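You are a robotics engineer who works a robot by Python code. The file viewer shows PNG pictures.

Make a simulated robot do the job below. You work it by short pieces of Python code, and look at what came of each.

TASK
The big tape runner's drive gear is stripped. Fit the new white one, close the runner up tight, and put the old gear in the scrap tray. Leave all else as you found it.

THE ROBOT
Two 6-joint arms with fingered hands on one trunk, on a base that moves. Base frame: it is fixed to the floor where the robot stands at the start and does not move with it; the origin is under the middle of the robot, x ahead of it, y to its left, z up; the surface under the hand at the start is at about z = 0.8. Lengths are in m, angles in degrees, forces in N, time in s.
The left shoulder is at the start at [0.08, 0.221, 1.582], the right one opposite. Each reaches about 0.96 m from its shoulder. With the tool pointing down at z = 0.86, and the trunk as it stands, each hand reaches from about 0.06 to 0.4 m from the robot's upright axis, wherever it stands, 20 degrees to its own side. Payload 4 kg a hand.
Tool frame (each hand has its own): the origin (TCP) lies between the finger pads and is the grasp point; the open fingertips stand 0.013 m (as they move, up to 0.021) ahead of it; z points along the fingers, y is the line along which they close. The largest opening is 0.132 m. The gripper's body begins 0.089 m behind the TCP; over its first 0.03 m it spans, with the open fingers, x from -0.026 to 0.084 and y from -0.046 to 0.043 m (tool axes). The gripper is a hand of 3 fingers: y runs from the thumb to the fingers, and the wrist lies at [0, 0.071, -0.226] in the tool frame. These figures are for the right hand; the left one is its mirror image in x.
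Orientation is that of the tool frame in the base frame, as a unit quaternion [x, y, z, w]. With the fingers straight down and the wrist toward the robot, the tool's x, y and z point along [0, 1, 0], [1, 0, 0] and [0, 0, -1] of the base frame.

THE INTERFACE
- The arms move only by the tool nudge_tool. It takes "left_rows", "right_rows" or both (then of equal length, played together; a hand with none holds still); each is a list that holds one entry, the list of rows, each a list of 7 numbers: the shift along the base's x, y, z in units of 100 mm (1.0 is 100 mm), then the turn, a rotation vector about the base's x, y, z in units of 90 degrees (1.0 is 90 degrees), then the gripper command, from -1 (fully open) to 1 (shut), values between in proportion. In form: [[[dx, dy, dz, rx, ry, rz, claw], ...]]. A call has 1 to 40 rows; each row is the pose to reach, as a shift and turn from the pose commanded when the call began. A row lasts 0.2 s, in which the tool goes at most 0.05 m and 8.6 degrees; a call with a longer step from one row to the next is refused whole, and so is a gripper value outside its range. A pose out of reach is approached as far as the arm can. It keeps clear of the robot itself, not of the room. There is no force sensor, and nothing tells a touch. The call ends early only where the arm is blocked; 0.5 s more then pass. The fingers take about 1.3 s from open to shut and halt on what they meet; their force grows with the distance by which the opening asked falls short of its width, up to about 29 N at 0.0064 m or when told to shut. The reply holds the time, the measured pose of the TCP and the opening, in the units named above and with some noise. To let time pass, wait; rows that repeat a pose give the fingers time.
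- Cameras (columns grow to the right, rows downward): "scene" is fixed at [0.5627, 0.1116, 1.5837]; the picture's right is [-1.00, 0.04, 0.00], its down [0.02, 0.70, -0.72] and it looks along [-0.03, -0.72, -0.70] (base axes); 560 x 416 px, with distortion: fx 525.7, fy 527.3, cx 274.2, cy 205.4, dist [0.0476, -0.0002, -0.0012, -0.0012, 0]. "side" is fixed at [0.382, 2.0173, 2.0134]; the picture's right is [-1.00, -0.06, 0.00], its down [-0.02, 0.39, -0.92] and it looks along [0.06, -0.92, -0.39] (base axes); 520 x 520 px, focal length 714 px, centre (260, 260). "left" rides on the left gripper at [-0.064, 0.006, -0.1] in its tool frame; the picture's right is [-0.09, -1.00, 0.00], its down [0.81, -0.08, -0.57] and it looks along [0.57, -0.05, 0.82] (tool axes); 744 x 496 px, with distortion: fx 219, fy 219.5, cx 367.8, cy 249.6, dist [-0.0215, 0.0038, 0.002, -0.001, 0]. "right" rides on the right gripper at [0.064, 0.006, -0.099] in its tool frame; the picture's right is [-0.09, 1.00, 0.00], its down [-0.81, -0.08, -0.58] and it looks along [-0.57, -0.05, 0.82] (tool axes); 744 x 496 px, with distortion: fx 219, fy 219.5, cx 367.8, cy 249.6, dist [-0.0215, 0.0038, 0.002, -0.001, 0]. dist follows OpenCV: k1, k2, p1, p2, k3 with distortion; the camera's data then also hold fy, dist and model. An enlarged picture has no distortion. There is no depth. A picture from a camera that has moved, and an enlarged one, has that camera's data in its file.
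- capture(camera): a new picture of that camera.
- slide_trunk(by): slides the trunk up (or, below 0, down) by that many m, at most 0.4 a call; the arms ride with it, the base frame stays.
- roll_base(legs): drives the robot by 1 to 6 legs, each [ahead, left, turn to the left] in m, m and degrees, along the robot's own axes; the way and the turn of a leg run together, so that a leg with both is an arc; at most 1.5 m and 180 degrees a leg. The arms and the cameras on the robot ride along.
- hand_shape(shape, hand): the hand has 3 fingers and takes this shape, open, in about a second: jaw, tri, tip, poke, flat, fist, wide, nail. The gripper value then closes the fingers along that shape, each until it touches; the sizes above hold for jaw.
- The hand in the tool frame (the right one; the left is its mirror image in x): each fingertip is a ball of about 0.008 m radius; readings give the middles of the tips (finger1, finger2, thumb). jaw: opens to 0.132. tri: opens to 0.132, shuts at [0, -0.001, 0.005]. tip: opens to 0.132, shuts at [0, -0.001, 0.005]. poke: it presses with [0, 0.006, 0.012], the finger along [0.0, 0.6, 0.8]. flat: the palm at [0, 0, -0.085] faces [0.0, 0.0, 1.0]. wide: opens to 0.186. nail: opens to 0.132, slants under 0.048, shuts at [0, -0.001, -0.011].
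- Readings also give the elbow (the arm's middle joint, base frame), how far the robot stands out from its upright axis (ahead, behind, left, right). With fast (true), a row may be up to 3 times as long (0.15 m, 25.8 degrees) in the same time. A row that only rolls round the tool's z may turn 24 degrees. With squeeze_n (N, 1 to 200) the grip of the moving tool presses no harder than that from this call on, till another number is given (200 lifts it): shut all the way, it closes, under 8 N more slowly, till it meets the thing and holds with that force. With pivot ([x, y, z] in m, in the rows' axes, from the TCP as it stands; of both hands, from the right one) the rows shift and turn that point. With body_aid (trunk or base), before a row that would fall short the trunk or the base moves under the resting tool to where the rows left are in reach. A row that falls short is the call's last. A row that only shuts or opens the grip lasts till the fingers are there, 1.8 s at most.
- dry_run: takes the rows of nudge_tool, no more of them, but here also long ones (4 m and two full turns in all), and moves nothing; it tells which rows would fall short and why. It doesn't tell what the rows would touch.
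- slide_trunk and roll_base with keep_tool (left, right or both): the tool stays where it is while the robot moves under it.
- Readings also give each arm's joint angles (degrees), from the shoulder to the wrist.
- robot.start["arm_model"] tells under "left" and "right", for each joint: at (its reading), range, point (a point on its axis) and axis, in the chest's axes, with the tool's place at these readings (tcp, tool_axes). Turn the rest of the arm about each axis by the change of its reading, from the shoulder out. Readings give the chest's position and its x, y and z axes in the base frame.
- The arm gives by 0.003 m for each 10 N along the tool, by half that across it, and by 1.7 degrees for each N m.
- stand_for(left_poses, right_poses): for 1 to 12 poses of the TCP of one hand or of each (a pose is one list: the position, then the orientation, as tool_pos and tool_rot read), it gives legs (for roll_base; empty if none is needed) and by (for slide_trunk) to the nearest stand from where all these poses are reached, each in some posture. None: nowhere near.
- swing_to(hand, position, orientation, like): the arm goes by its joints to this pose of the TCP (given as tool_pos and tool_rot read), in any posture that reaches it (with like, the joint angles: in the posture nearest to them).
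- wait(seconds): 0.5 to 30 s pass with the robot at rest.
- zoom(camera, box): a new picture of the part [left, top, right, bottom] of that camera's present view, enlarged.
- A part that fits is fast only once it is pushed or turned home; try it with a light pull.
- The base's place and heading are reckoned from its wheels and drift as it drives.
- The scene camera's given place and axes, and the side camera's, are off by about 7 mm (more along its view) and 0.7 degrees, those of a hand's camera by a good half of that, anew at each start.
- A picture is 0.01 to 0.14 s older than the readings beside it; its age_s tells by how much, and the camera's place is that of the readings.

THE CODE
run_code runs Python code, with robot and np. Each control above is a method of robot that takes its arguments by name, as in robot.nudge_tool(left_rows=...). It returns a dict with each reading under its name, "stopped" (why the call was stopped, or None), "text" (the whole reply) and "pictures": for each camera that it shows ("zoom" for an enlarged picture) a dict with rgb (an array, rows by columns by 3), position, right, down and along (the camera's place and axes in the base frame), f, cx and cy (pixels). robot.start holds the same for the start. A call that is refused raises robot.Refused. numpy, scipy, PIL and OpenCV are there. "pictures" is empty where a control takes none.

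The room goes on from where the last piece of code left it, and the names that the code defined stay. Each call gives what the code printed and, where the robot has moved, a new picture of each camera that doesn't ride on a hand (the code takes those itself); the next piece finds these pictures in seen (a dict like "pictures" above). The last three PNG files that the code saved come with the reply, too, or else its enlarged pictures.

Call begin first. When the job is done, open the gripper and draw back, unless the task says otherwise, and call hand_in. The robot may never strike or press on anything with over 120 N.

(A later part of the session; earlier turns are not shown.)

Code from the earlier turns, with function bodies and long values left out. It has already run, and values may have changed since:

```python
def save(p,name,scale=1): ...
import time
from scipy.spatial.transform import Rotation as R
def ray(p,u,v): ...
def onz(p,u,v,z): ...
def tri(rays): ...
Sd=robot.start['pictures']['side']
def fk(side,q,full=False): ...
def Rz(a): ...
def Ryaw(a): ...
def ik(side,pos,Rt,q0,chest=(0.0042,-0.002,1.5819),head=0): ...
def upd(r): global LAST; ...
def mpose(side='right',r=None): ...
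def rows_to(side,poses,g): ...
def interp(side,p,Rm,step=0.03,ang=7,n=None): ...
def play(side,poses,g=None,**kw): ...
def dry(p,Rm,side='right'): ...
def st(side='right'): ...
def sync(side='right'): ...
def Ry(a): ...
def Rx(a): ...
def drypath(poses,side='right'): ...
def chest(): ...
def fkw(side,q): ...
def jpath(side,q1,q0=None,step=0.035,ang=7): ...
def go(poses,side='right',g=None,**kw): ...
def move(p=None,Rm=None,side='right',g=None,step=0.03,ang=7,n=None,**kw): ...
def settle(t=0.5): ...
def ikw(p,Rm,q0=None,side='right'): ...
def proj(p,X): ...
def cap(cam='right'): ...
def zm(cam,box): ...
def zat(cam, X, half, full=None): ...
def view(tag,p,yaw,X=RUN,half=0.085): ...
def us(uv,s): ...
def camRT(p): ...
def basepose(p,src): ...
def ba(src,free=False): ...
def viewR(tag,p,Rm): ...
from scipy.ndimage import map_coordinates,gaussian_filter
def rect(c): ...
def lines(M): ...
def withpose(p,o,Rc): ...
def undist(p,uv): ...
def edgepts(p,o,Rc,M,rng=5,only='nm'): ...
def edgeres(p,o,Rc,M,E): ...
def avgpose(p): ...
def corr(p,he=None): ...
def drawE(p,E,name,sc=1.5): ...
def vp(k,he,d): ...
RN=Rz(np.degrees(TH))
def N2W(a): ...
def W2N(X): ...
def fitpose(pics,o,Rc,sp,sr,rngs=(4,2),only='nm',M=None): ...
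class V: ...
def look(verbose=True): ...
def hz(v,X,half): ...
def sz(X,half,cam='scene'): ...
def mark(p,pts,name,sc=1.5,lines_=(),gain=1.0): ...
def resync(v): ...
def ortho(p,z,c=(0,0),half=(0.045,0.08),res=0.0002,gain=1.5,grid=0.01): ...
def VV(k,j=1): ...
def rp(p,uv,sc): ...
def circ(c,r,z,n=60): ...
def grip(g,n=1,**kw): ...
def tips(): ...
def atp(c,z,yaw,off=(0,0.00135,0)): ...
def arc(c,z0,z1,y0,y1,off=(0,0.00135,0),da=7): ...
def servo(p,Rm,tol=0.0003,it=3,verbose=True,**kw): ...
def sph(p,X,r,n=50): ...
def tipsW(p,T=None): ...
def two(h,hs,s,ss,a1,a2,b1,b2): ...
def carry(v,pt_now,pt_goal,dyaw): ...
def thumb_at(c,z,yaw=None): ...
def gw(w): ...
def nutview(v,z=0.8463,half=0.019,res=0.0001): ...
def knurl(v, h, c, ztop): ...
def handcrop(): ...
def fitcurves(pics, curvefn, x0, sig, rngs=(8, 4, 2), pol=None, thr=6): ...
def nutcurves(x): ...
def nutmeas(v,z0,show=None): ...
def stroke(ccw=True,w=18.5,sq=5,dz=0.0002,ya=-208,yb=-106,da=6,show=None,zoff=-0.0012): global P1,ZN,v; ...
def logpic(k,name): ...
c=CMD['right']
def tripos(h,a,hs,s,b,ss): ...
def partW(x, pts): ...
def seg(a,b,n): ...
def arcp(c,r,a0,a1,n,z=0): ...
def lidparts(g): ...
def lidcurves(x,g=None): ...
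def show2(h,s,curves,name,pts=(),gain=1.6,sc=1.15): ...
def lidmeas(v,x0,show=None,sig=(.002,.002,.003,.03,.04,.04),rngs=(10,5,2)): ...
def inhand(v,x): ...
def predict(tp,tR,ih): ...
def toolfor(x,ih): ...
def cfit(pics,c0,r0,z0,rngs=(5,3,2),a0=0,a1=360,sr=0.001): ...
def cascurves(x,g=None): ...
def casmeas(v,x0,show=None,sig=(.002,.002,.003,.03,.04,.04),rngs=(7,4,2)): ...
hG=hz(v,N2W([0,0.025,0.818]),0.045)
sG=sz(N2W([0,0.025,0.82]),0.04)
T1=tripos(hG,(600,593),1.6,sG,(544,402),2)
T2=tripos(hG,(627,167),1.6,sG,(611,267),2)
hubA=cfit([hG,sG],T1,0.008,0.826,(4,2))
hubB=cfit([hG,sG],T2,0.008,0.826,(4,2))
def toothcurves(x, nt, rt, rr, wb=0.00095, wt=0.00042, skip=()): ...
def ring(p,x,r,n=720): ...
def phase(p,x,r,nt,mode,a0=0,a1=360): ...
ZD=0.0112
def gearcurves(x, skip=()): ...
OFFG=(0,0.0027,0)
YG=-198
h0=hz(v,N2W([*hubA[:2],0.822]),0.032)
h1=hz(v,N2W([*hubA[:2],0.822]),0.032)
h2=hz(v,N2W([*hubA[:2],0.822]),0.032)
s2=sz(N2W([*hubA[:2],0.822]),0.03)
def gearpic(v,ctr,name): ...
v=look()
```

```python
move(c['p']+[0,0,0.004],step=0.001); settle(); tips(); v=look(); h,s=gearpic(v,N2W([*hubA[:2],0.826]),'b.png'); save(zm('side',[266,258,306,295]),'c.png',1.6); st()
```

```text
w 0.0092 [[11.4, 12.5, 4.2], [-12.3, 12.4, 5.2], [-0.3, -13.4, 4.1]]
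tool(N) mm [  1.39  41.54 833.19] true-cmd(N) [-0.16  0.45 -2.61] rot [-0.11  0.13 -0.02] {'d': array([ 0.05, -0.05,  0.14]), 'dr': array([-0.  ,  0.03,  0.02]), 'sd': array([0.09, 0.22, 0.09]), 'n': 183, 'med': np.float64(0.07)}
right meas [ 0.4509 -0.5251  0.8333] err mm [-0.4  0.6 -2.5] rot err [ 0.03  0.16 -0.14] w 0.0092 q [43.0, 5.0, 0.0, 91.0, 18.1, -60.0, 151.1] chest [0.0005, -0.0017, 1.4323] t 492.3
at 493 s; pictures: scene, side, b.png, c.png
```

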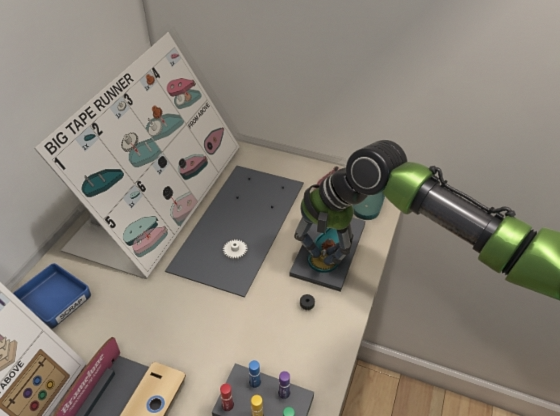

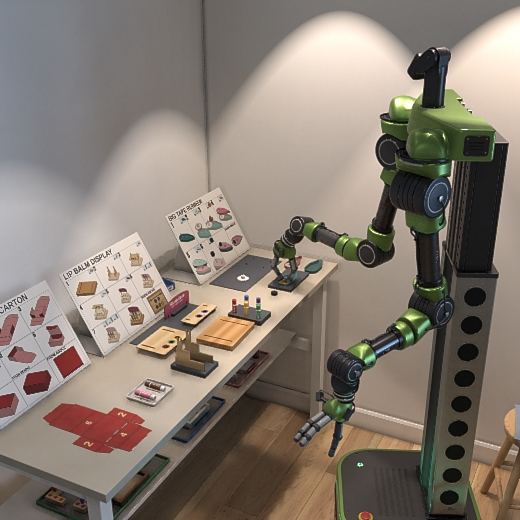

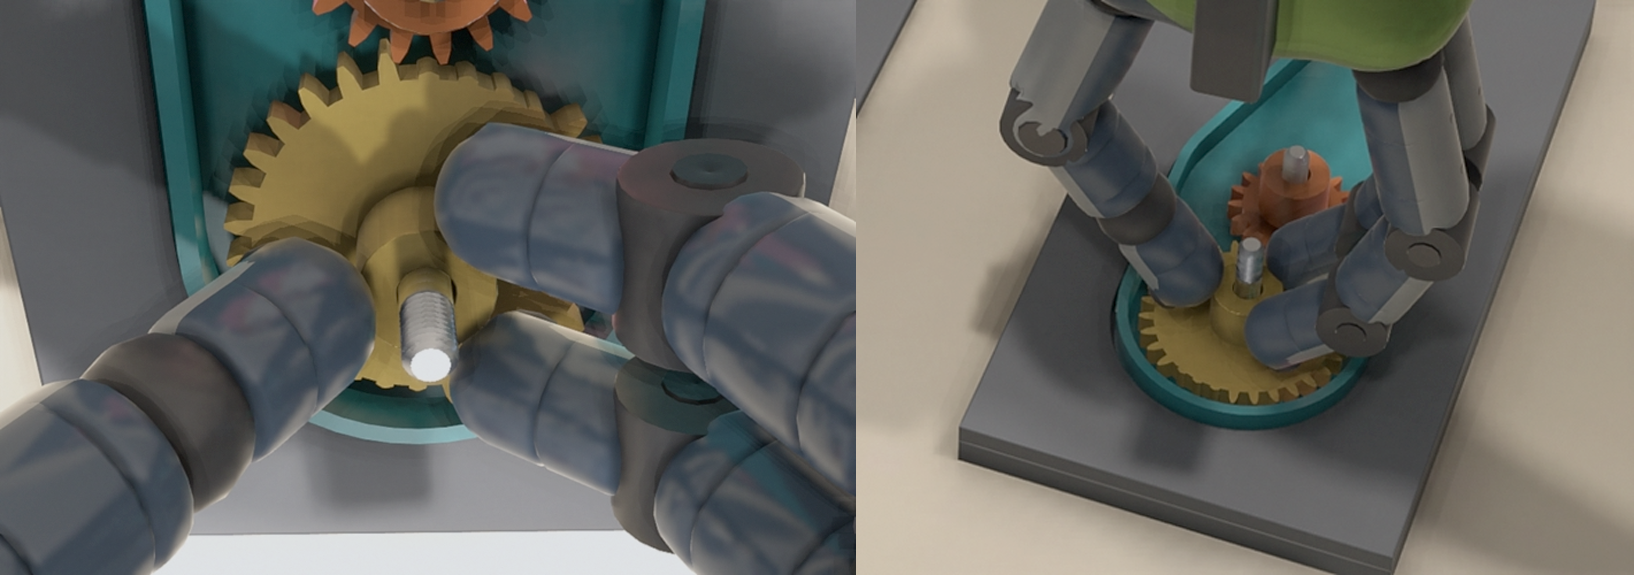

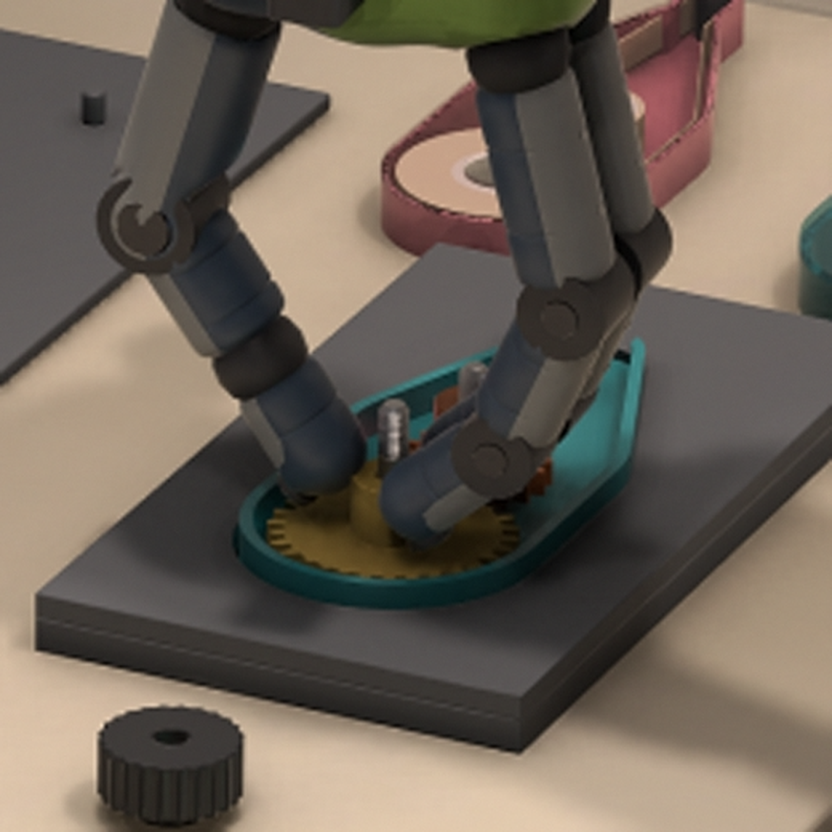

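```python
grip(gw(17),2); settle(); v=look(); resync(v)
hubA=cfit(list(gearpic(v,N2W([*hubA[:2],0.826]),'a.png')),hubA,0.0079,0.8262,(6,3,2),sr=0.0001)
OFFG=(0,0.003,0)
v=servo(*atp(hubA,0.8325,YG,OFFG),it=3,tol=0.0005); resync(v)
for z in (0.831,0.830,0.829):
    move(*atp(hubA,z,YG,OFFG)); settle(); v=look(); tips()
grip(gw(5),2,squeeze_n=6); settle(); tips(); v=look(); h,s=gearpic(v,N2W([*hubA[:2],0.826]),'a.png')
move(c['p']+[0,0,0.004],step=0.001); settle(); tips(); v=look(); h,s=gearpic(v,N2W([*hubA[:2],0.826]),'b.png'); save(zm('side',[266,258,306,295]),'c.png',1.6)
```

```text
tool(N) mm [  1.44  41.59 832.6 ] true-cmd(N) [-0.11  0.5  -3.2 ] rot [-0.08  0.15 -0.03] {'d': array([-0.23, -0.77,  0.36]), 'dr': array([-0.07,  0.05,  0.05]), 'sd': array([0.09, 0.21, 0.09]), 'n': 185, 'med': np.float64(0.08)}
[ -1.06  40.89 826.33   7.83] {'n': 129, 'inl': 106, 'med': np.float64(0.43)}
servo err mm [-0.33 -0.01  0.17] rot [-0.07  0.15 -0.02] it 0 195 [0.08 0.21 0.08]
tool(N) mm [  2.29  41.92 830.75] true-cmd(N) [ 0.37  0.76 -0.25] rot [-0.09  0.16  0.02] {'d': array([-0.34,  0.49, -0.91]), 'dr': array([0.03, 0.07, 0.03]), 'sd': array([0.08, 0.21, 0.08]), 'n': 185, 'med': np.float64(0.07)}
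w 0.0179 [[12.9, 15.8, 4.8], [-12.3, 15.5, 4.5], [-0.1, -17.4, 4.3]]
tool(N) mm [  2.58  41.23 829.5 ] true-cmd(N) [ 0.66  0.07 -0.5 ] rot [-0.1   0.14  0.01] {'d': array([-0.52,  0.03, -0.19]), 'dr': array([-0.  ,  0.08,  0.03]), 'sd': array([0.08, 0.21, 0.08]), 'n': 186, 'med': np.float64(0.05)}
w 0.0179 [[12.9, 15.8, 4.8], [-12.3, 15.5, 4.5], [-0.1, -17.4, 4.3]]
tool(N) mm [  2.33  41.66 828.94] true-cmd(N) [ 0.4   0.49 -0.06] rot [-0.05  0.18  0.02] {'d': array([0.36, 0.15, 0.09]), 'dr': array([-0.02,  0.09,  0.04]), 'sd': array([0.08, 0.21, 0.08]), 'n': 186, 'med': np.float64(0.07)}
w 0.0185 [[12.9, 15.8, 4.8], [-12.3, 15.5, 4.5], [-0.1, -17.4, 4.3]]
w 0.0067 [[13.0, 8.5, 3.2], [-12.3, 10.1, 4.1], [-0.1, -9.7, 3.3]]
tool(N) mm [  2.45  41.52 828.98] true-cmd(N) [ 0.52  0.35 -0.02] rot [-0.05  0.15  0.03] {'d': array([0.47, 0.15, 0.33]), 'dr': array([-0.03,  0.06,  0.04]), 'sd': array([0.09, 0.21, 0.08]), 'n': 181, 'med': np.float64(0.06)}
w 0.0028 [[12.1, 7.7, 4.3], [-12.2, 10.3, 6.8], [-0.6, -11.6, 4.0]]
tool(N) mm [  2.75  41.3  833.27] true-cmd(N) [0.83 0.14 0.27] rot [-0.08  0.15 -0.01] {'d': array([ 0.24,  0.39, -0.05]), 'dr': array([0.01, 0.05, 0.03]), 'sd': array([0.09, 0.22, 0.08]), 'n': 185, 'med': np.float64(0.06)}
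at 502 s; pictures: scene, side, a.png, b.png, c.png
```

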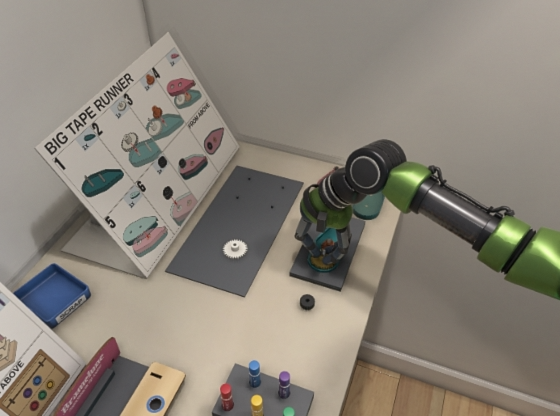

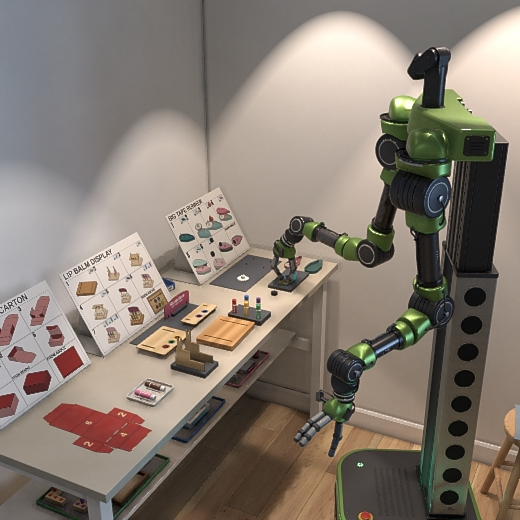

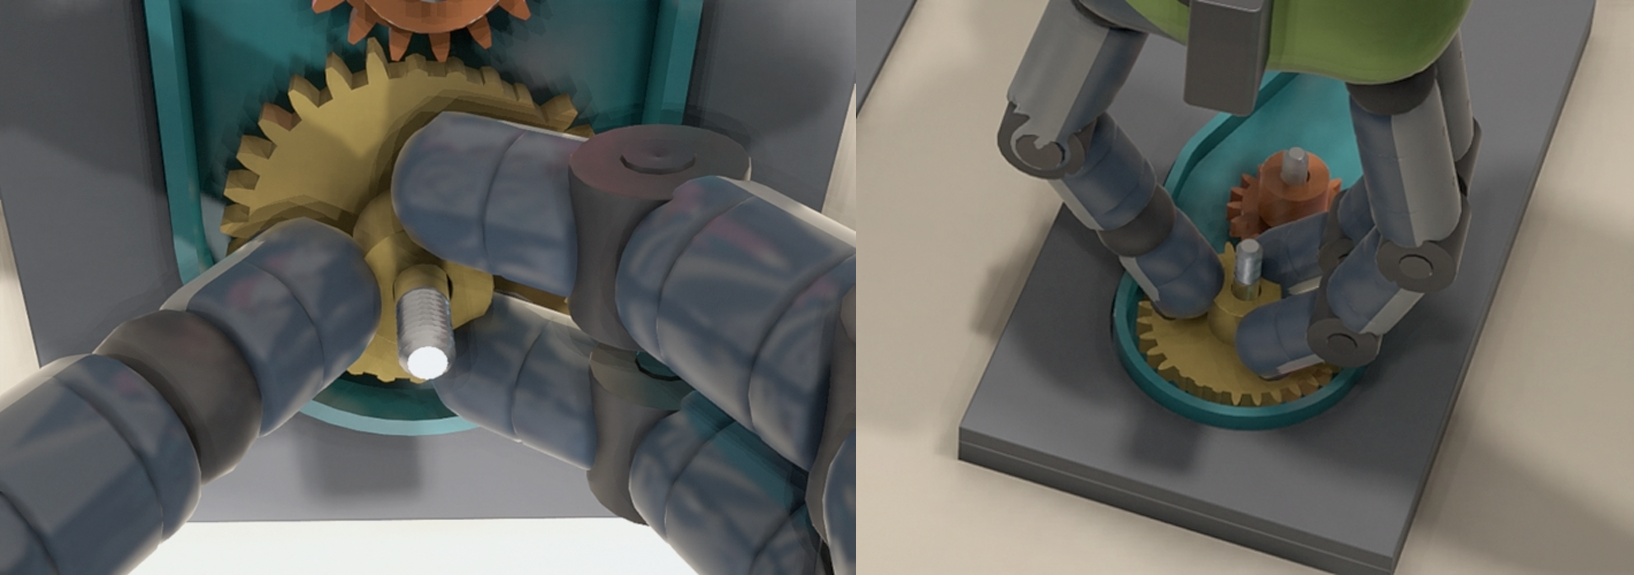

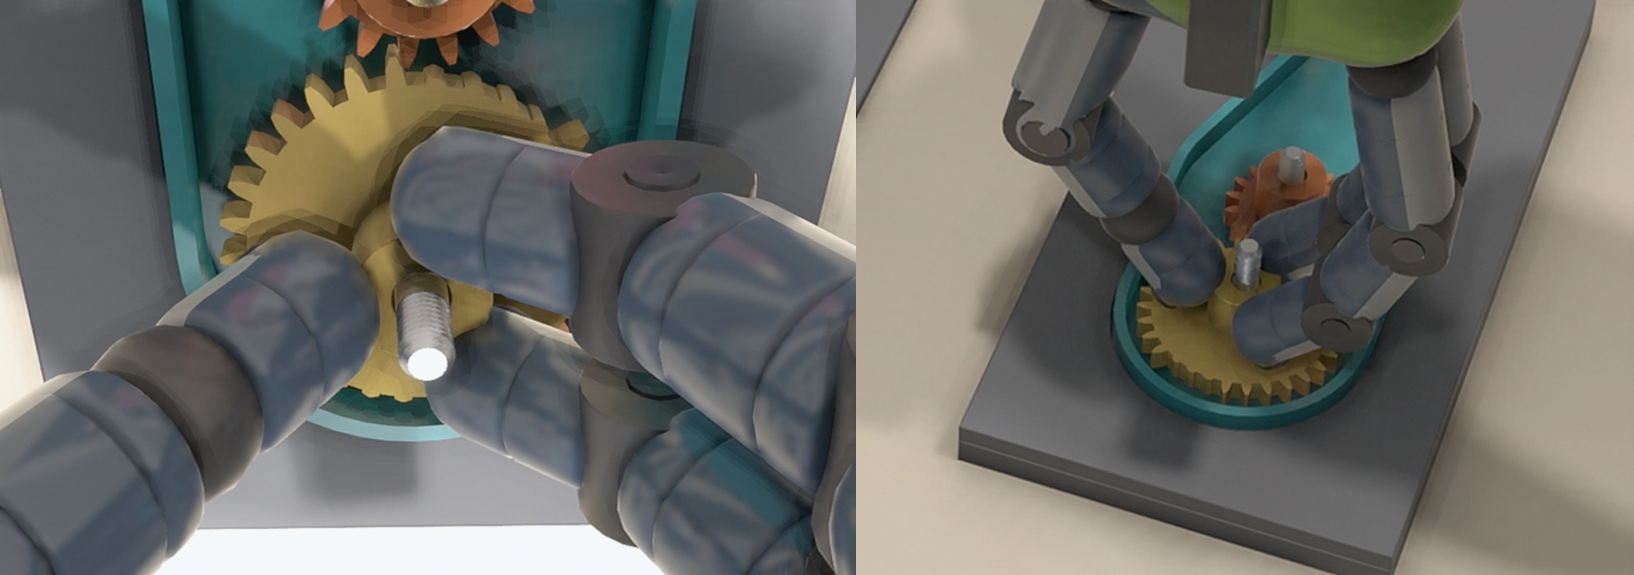

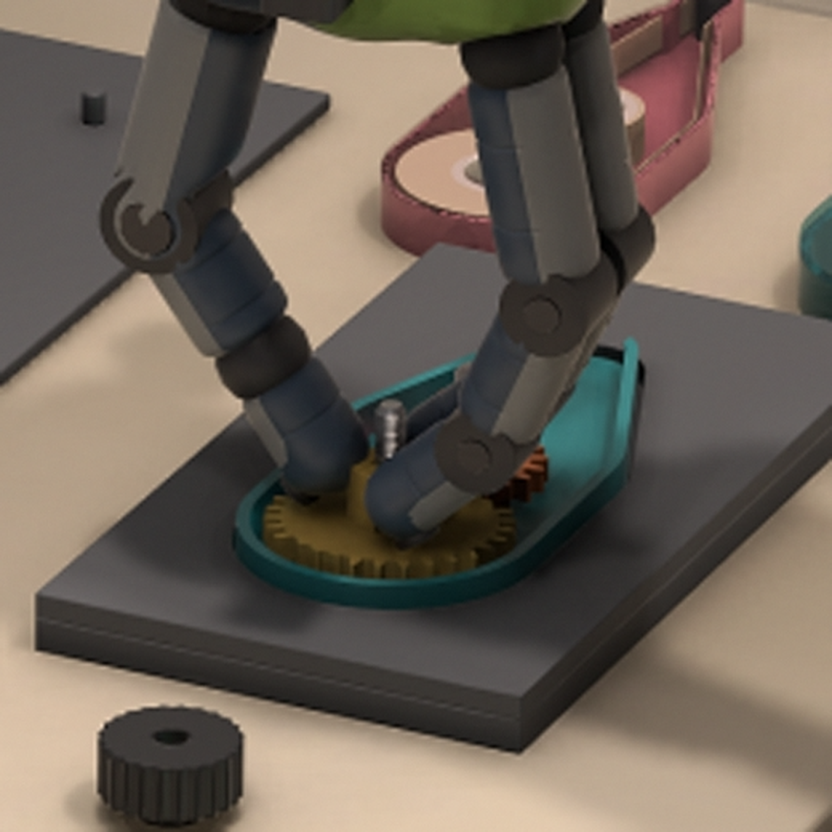

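```python
def postmeas(h,s,T,zs=0.0003):
    x,info,_=fitcurves([h,s],lambda x:[(N2W(arcp(x[:2],0.0021,0,360,40,x[2])),0,None)],T,[.002,.002,zs],(10,5,2)); return x,info
print(postmeas(h,s,T1)); resync(v)
p0=v.tp+RN@np.array([-0.0005,0,0])
move(p0+[0,0,0.007],step=0.0012); settle(); tips(); v=look(); h,s=gearpic(v,N2W([*hubA[:2],0.830]),'a.png'); print(postmeas(h,s,T1))
save(zm('side',[266,258,306,295]),'c.png',1.6)
```

```text
(array([-4.11861175e-04,  4.09903447e-02,  8.40946048e-01]), {'n': 78, 'inl': 74, 'med': np.float64(0.49)})
w 0.005 [[12.0, 10.7, 4.7], [-11.8, 10.6, 5.4], [-0.3, -11.6, 4.2]]
tool(N) mm [  1.57  40.58 839.84] true-cmd(N) [-0.68 -0.73 -0.43] rot [-0.01  0.    0.01] {'d': array([-0.26,  0.44, -0.53]), 'dr': array([0.02, 0.06, 0.01]), 'sd': array([0.09, 0.22, 0.09]), 'n': 188, 'med': np.float64(0.06)}
(array([-0.00091926,  0.0404992 ,  0.84097688]), {'n': 80, 'inl': 74, 'med': np.float64(0.45)})
at 504 s; pictures: scene, side, a.png, c.png
```

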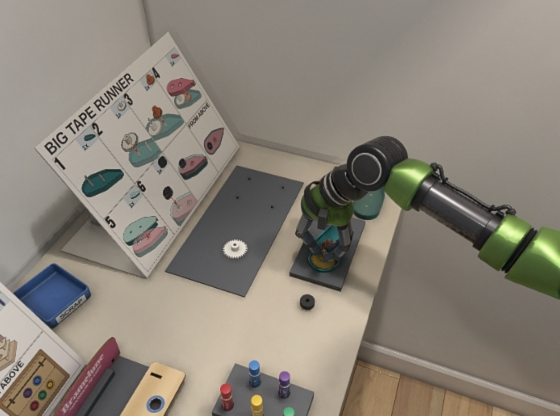

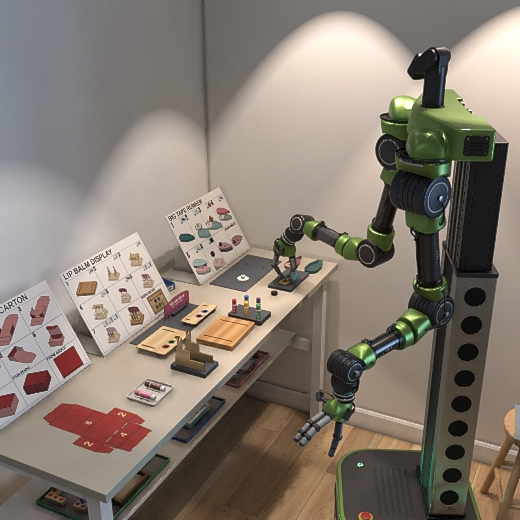

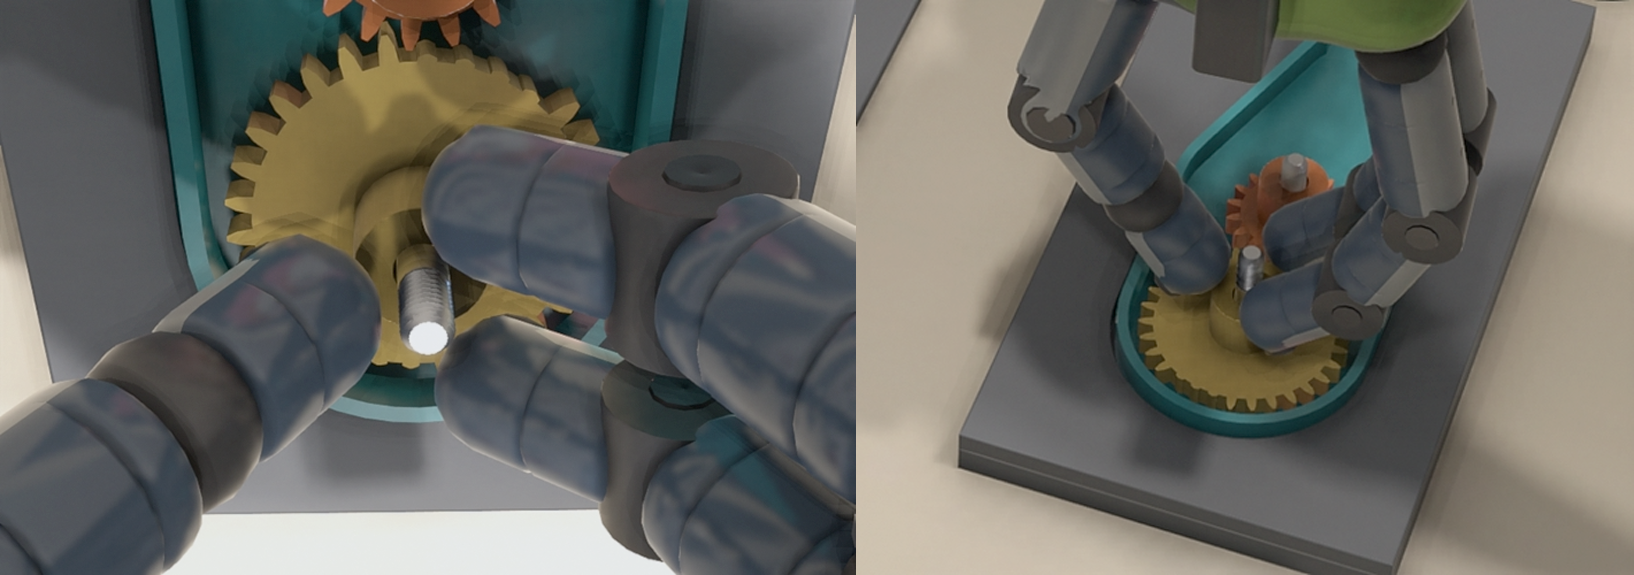

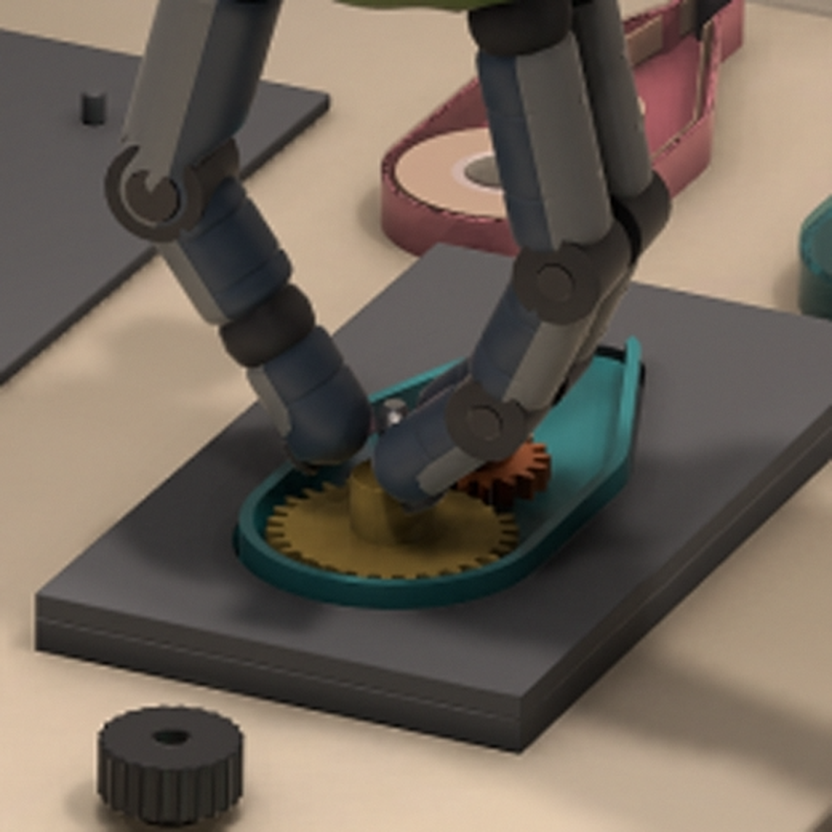

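```python
grip(gw(20),2); move(c['p']+[0,0,0.05],step=0.012); move(N2W([-0.02,0.12,0.89]),Ryaw(-180)); settle(); v=look(); resync(v)
SDc=camRT(Sd)
def sidez(X,half=0.035): return zat('side',X,half,Sd)
ims=[];ims2=[]
for w in (12,5):
    grip(gw(w),2); settle(); print('jaw',w,end=' '); tips(); ims.append(sidez(v.tp+[0,0,0.01])['rgb'][130:390,110:410]); ims2.append(sz(v.tp+[0,0,0.005],0.02)['rgb'][60:360,130:430])
upd(robot.hand_shape(shape='nail',hand='right')); c['g']=-1
for w in (50,30,22,16,10,4):
    grip(gw(w),2); settle(); print('nail',w,end=' '); tips(); ims.append(sidez(v.tp+[0,0,0.01])['rgb'][130:390,110:410]); ims2.append(sz(v.tp+[0,0,0.005],0.02)['rgb'][60:360,130:430])
g_=lambda i:(255*(i/255.)**0.65).astype(np.uint8)
save(g_(np.vstack([np.hstack(ims[:4]),np.hstack(ims[4:])])),'a.png',1.4); save(g_(np.vstack([np.hstack(ims2[:4]),np.hstack(ims2[4:])])),'b.png',1.4)
```

```text
tool(N) mm [-20.01 120.03 888.73] true-cmd(N) [-0.01  0.03 -1.27] rot [ 0.04 -0.    0.  ] {'d': array([-0.3 ,  0.28, -0.32]), 'dr': array([0.02, 0.01, 0.05]), 'sd': array([0.19, 0.2 , 0.16]), 'n': 131, 'med': np.float64(0.06)}
jaw 12 w 0.0124 [[12.4, 14.6, 5.1], [-12.1, 14.0, 5.0], [0.4, -15.5, 4.1]]
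jaw 5 w 0.0057 [[12.4, 9.4, 5.5], [-12.1, 10.1, 5.3], [-0.1, -11.7, 3.5]]
nail 50 w 0.0502 [[12.6, 32.6, -9.1], [-11.8, 32.7, -9.0], [0.1, -34.1, -10.0]]
nail 30 w 0.0298 [[12.2, 23.0, -10.8], [-12.4, 23.4, -9.8], [0.5, -24.6, -11.6]]
nail 22 w 0.0224 [[12.4, 20.4, -11.2], [-11.8, 19.1, -11.2], [0.3, -20.2, -12.1]]
nail 16 w 0.0157 [[13.2, 16.1, -10.9], [-12.3, 16.1, -10.7], [-0.5, -16.9, -11.8]]
nail 10 w 0.0098 [[11.5, 13.2, -9.9], [-12.2, 12.8, -9.6], [0.1, -13.8, -12.2]]
nail 4 w 0.0039 [[12.1, 10.8, -9.9], [-11.4, 9.4, -11.0], [-0.3, -11.2, -11.1]]
at 526 s; pictures: scene, side, a.png, b.png
```

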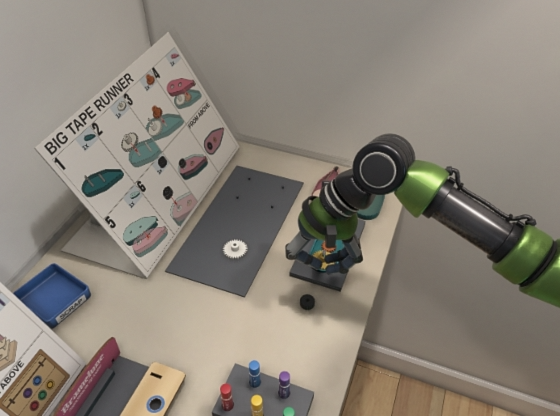

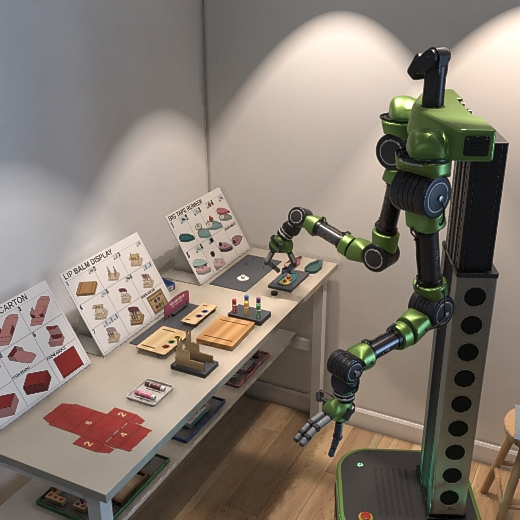

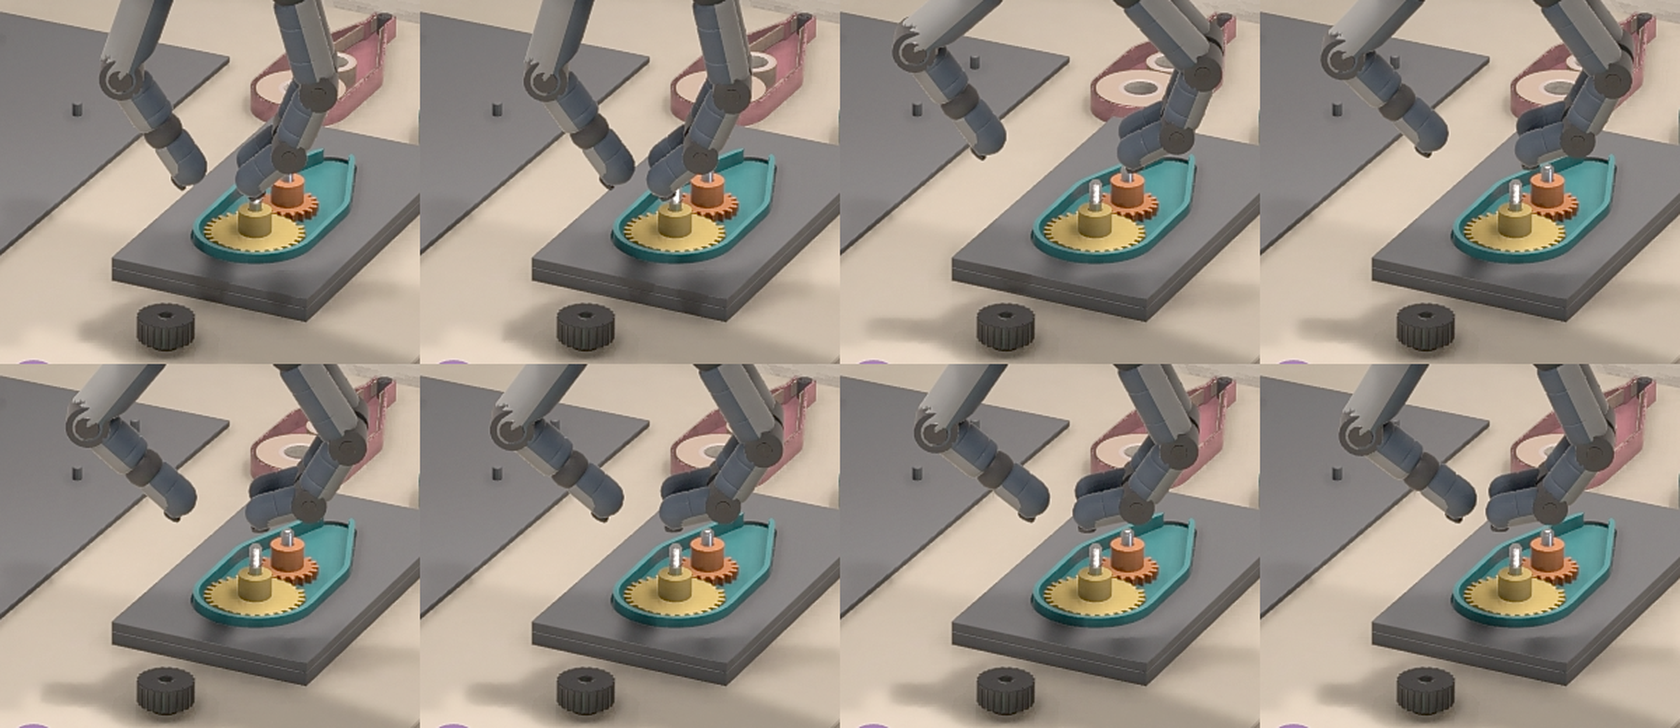

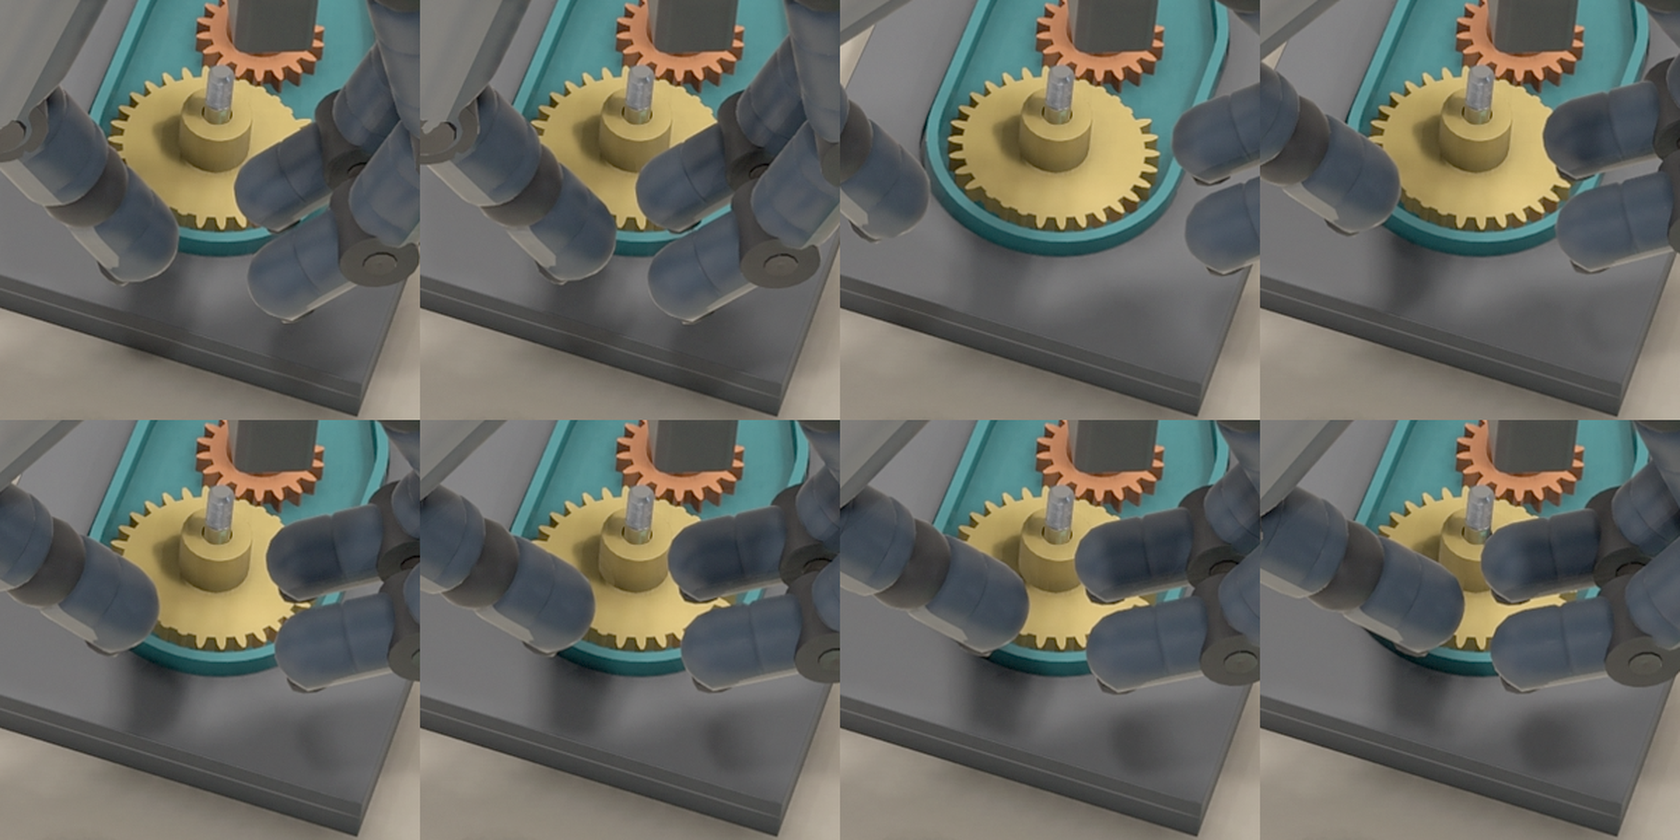

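```python
upd(robot.hand_shape(shape='jaw',hand='right')); c['g']=-1; grip(gw(18),2)
def gearoutline(nt=30,rr=0.0206,rt=0.024):
    prof=[(rr+0.0004,-0.00105),(rr+0.0011,-0.00102),(rr+0.0018,-0.00092),(rr+0.0025,-0.0007),(rt-0.0003,-0.00048),(rt,-0.0002),(rt,0.0002),(rt-0.0003,0.00048),(rr+0.0025,0.0007),(rr+0.0018,0.00092),(rr+0.0011,0.00102),(rr+0.0004,0.00105)]
    P=[]
    for k in range(nt):
        a=2*np.pi*k/nt; Rk=R.from_euler('z',a).as_matrix()
        P+=[Rk@np.array([r,w,0]) for r,w in prof]
        P+=[np.array([rr*np.cos(b),rr*np.sin(b),0]) for b in a+2*np.pi/nt*np.array([0.33,0.44,0.56,0.67])]
    return np.array(P)
GO=gearoutline(); GT=np.gradient(GO,axis=0); GT/=np.linalg.norm(GT,axis=1)[:,None]; GN=np.c_[GT[:,1],-GT[:,0],0*GT[:,0]]
def gscore(pics,x,G):
    sc=0
    for p,g in zip(pics,G):
        a=proj(p,partW(x,GO-GN*0.00035)); b=proj(p,partW(x,GO+GN*0.00035))
        d=map_coordinates(g,[a[:,1],a[:,0]],order=1,mode='nearest')-map_coordinates(g,[b[:,1],b[:,0]],order=1,mode='nearest')
        sc+=np.tanh(d/0.25).mean()
    return sc
def gearfit(pics,x0,dz=0.0,dxy=0.0,sig=(.002,.002,.003,.1,.06,.06),yawsearch=True):
    G=[np.log(gaussian_filter(p['rgb'].astype(float)[...,0]*1.0+p['rgb'][...,1]*0.5,0.8)+15) for p in pics]
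    x0=np.array(x0,float); best=(-9,None)
    zs=np.arange(-dz,dz+1e-9,0.0004) if dz else [0]; xs=np.arange(-dxy,dxy+1e-9,0.0005) if dxy else [0]
    for z in zs:
        for a in xs:
            for b in xs:
                for yw in (np.radians(np.arange(-6,6,1.5)) if yawsearch else [0]):
                    x=x0+[a,b,z,yw,0,0]; s_=gscore(pics,x,G)
                    if s_>best[0]: best=(s_,x)
    from scipy.optimize import minimize
    scl=np.array([.0004,.0004,.0004,.02,.02,.02]); sg=np.array(sig)
    f=lambda u:-gscore(pics,best[1]+u*scl,G)+0.005*np.sum(((best[1]+u*scl-x0)/sg)[[0,1,2,4,5]]**2)
    m=minimize(f,np.zeros(6),method='Nelder-Mead',options=dict(initial_simplex=np.vstack([np.zeros(6),np.eye(6)]),xatol=0.02,fatol=1e-4,maxfev=700))
    x=best[1]+m.x*scl
    return x,round(gscore(pics,x,G),3)
def gearmeas(v,x0,show=None,**kw):
    ctr=N2W(x0[:3]); h=hz(v,ctr,0.034); s=sz(ctr,0.03)
    x,sc=gearfit([h,s],x0,**kw); print('gear',(x[:3]*1000).round(2),'yaw,pitch,roll',np.degrees(x[3:]).round(2),sc)
    if show: show2(h,s,[partW(x,GO),partW(x,arcp((0,0),0.0079,0,360,60,ZD))],show,gain=1.3)
    v.h,v.s=h,s
    return x
t=time.time()
move(*atp(hubA,0.86,YG,OFFG)); settle(); v=look(); resync(v)
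GX=gearmeas(v,np.r_[hubA[:2],0.815,0,0,0],'a.png',dxy=0.001); print(time.time()-t)
```

```text
tool(N) mm [  1.75  41.22 861.73] true-cmd(N) [-0.18  0.06  1.73] rot [ 0.34 -0.21 -0.06] {'d': array([-0.32, -0.12, -0.88]), 'dr': array([-0.02,  0.03, -0.01]), 'sd': array([0.11, 0.23, 0.11]), 'n': 201, 'med': np.float64(0.06)}
gear [ -0.9   40.4  814.88] yaw,pitch,roll [ 4.22 -0.37 -0.44] 1.437
9.037273168563843
at 531 s; pictures: scene, side, a.png
```

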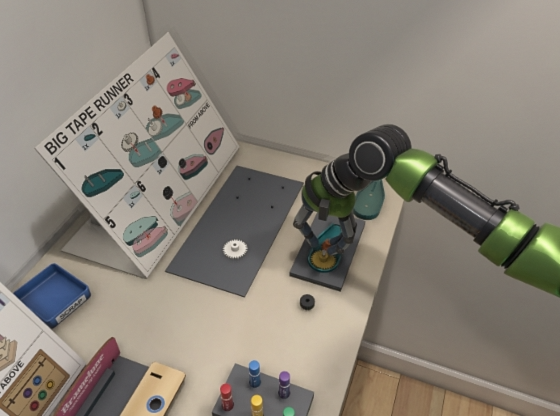

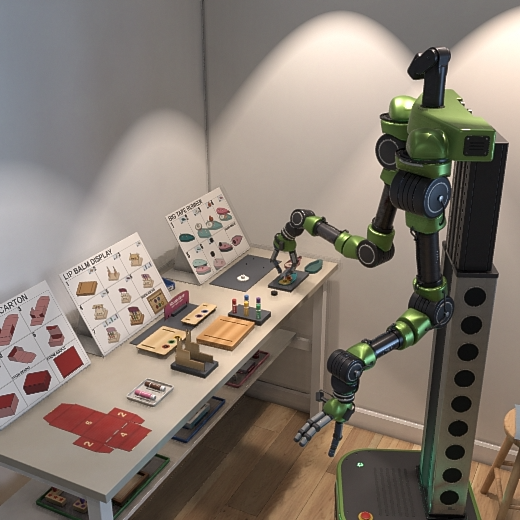

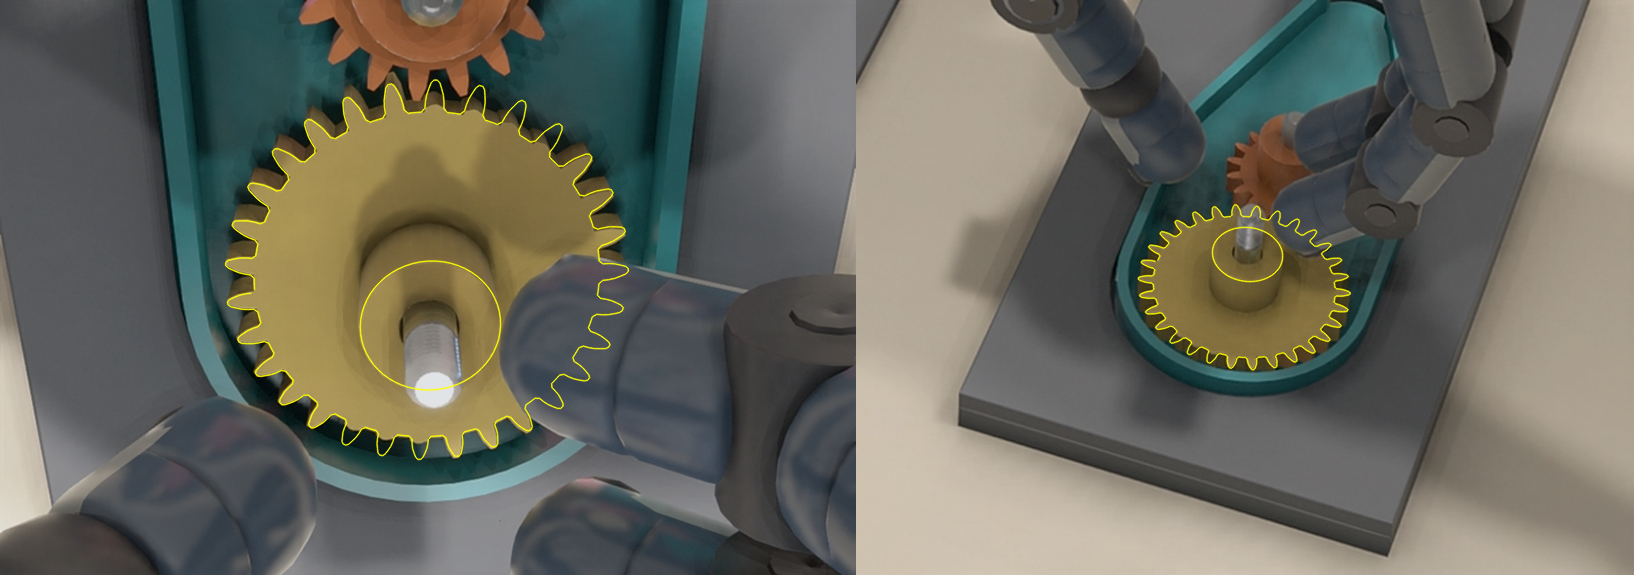

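```python
def hubgrip(cxy,ztcp,yaw,sq,w,off=OFFG,wopen=17):
    global v
    v=servo(*atp(cxy,ztcp+0.0035,yaw,off),it=3,tol=0.0004,step=0.005,g=gw(wopen)); resync(v)
    move(*atp(cxy,ztcp,yaw,off),step=0.0012); settle(); v=look()
    grip(gw(w),2,squeeze_n=sq); settle(); tips(); v=look()
def lifttest(x,n=4,dz=0.002,show='b.png'):
    global v
    for i in range(n):
        move(c['p']+[0,0,dz],step=0.0007); v=look(False); print('tool',(W2N(v.tp)*1000).round(2),end=' ')
        x1=gearmeas(v,x+[0,0,dz/2,0,0,0],show,dz=max(dz*0.7,0.0016)); print('   in hand',(inhand(v,x1)[0]*1000).round(2),end=' '); tips()
        if x1[2]<x[2]+dz*0.3: return x1,False
        x=x1
    return x,True
hubgrip(GX,0.8293,YG,2.5,6)
x=gearmeas(v,GX,'a.png',dxy=0.0005); print('   in hand',(inhand(v,x)[0]*1000).round(2))
x,ok=lifttest(x)
```

```text
servo err mm [0.08 0.17 0.25] rot [-0.13 -0.17 -0.05] it 2 181 [0.09 0.22 0.09]
tool(N) mm [  1.86  39.78 829.68] true-cmd(N) [-0.23 -0.89  0.38] rot [0.27 0.03 0.4 ] {'d': array([-0.1 , -0.59, -0.04]), 'dr': array([-0.02,  0.03,  0.03]), 'sd': array([0.08, 0.21, 0.08]), 'n': 190, 'med': np.float64(0.08)}
w 0.0081 [[12.3, 11.7, 3.3], [-11.7, 11.4, 4.7], [0.6, -9.8, 3.1]]
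tool(N) mm [  2.39  39.52 830.64] true-cmd(N) [ 0.3  -1.15  1.34] rot [ 0.36 -0.05  0.43] {'d': array([-0.04,  0.37, -0.63]), 'dr': array([0.01, 0.05, 0.04]), 'sd': array([0.08, 0.21, 0.08]), 'n': 193, 'med': np.float64(0.07)}
gear [ -1.26  39.15 814.67] yaw,pitch,roll [ 5.26 -0.19  0.  ] 0.715
   in hand [ 0.11  3.69 15.97]
tool [  2.34  39.97 832.5 ] gear [ -1.32  39.19 814.67] yaw,pitch,roll [ 5.72 -0.02 -0.42] 0.763
   in hand [ 0.52  3.72 17.83] w 0.0081 [[12.3, 11.7, 3.3], [-11.7, 11.4, 4.7], [0.4, -9.7, 3.3]]
at 540 s; pictures: scene, side, a.png, b.png
```

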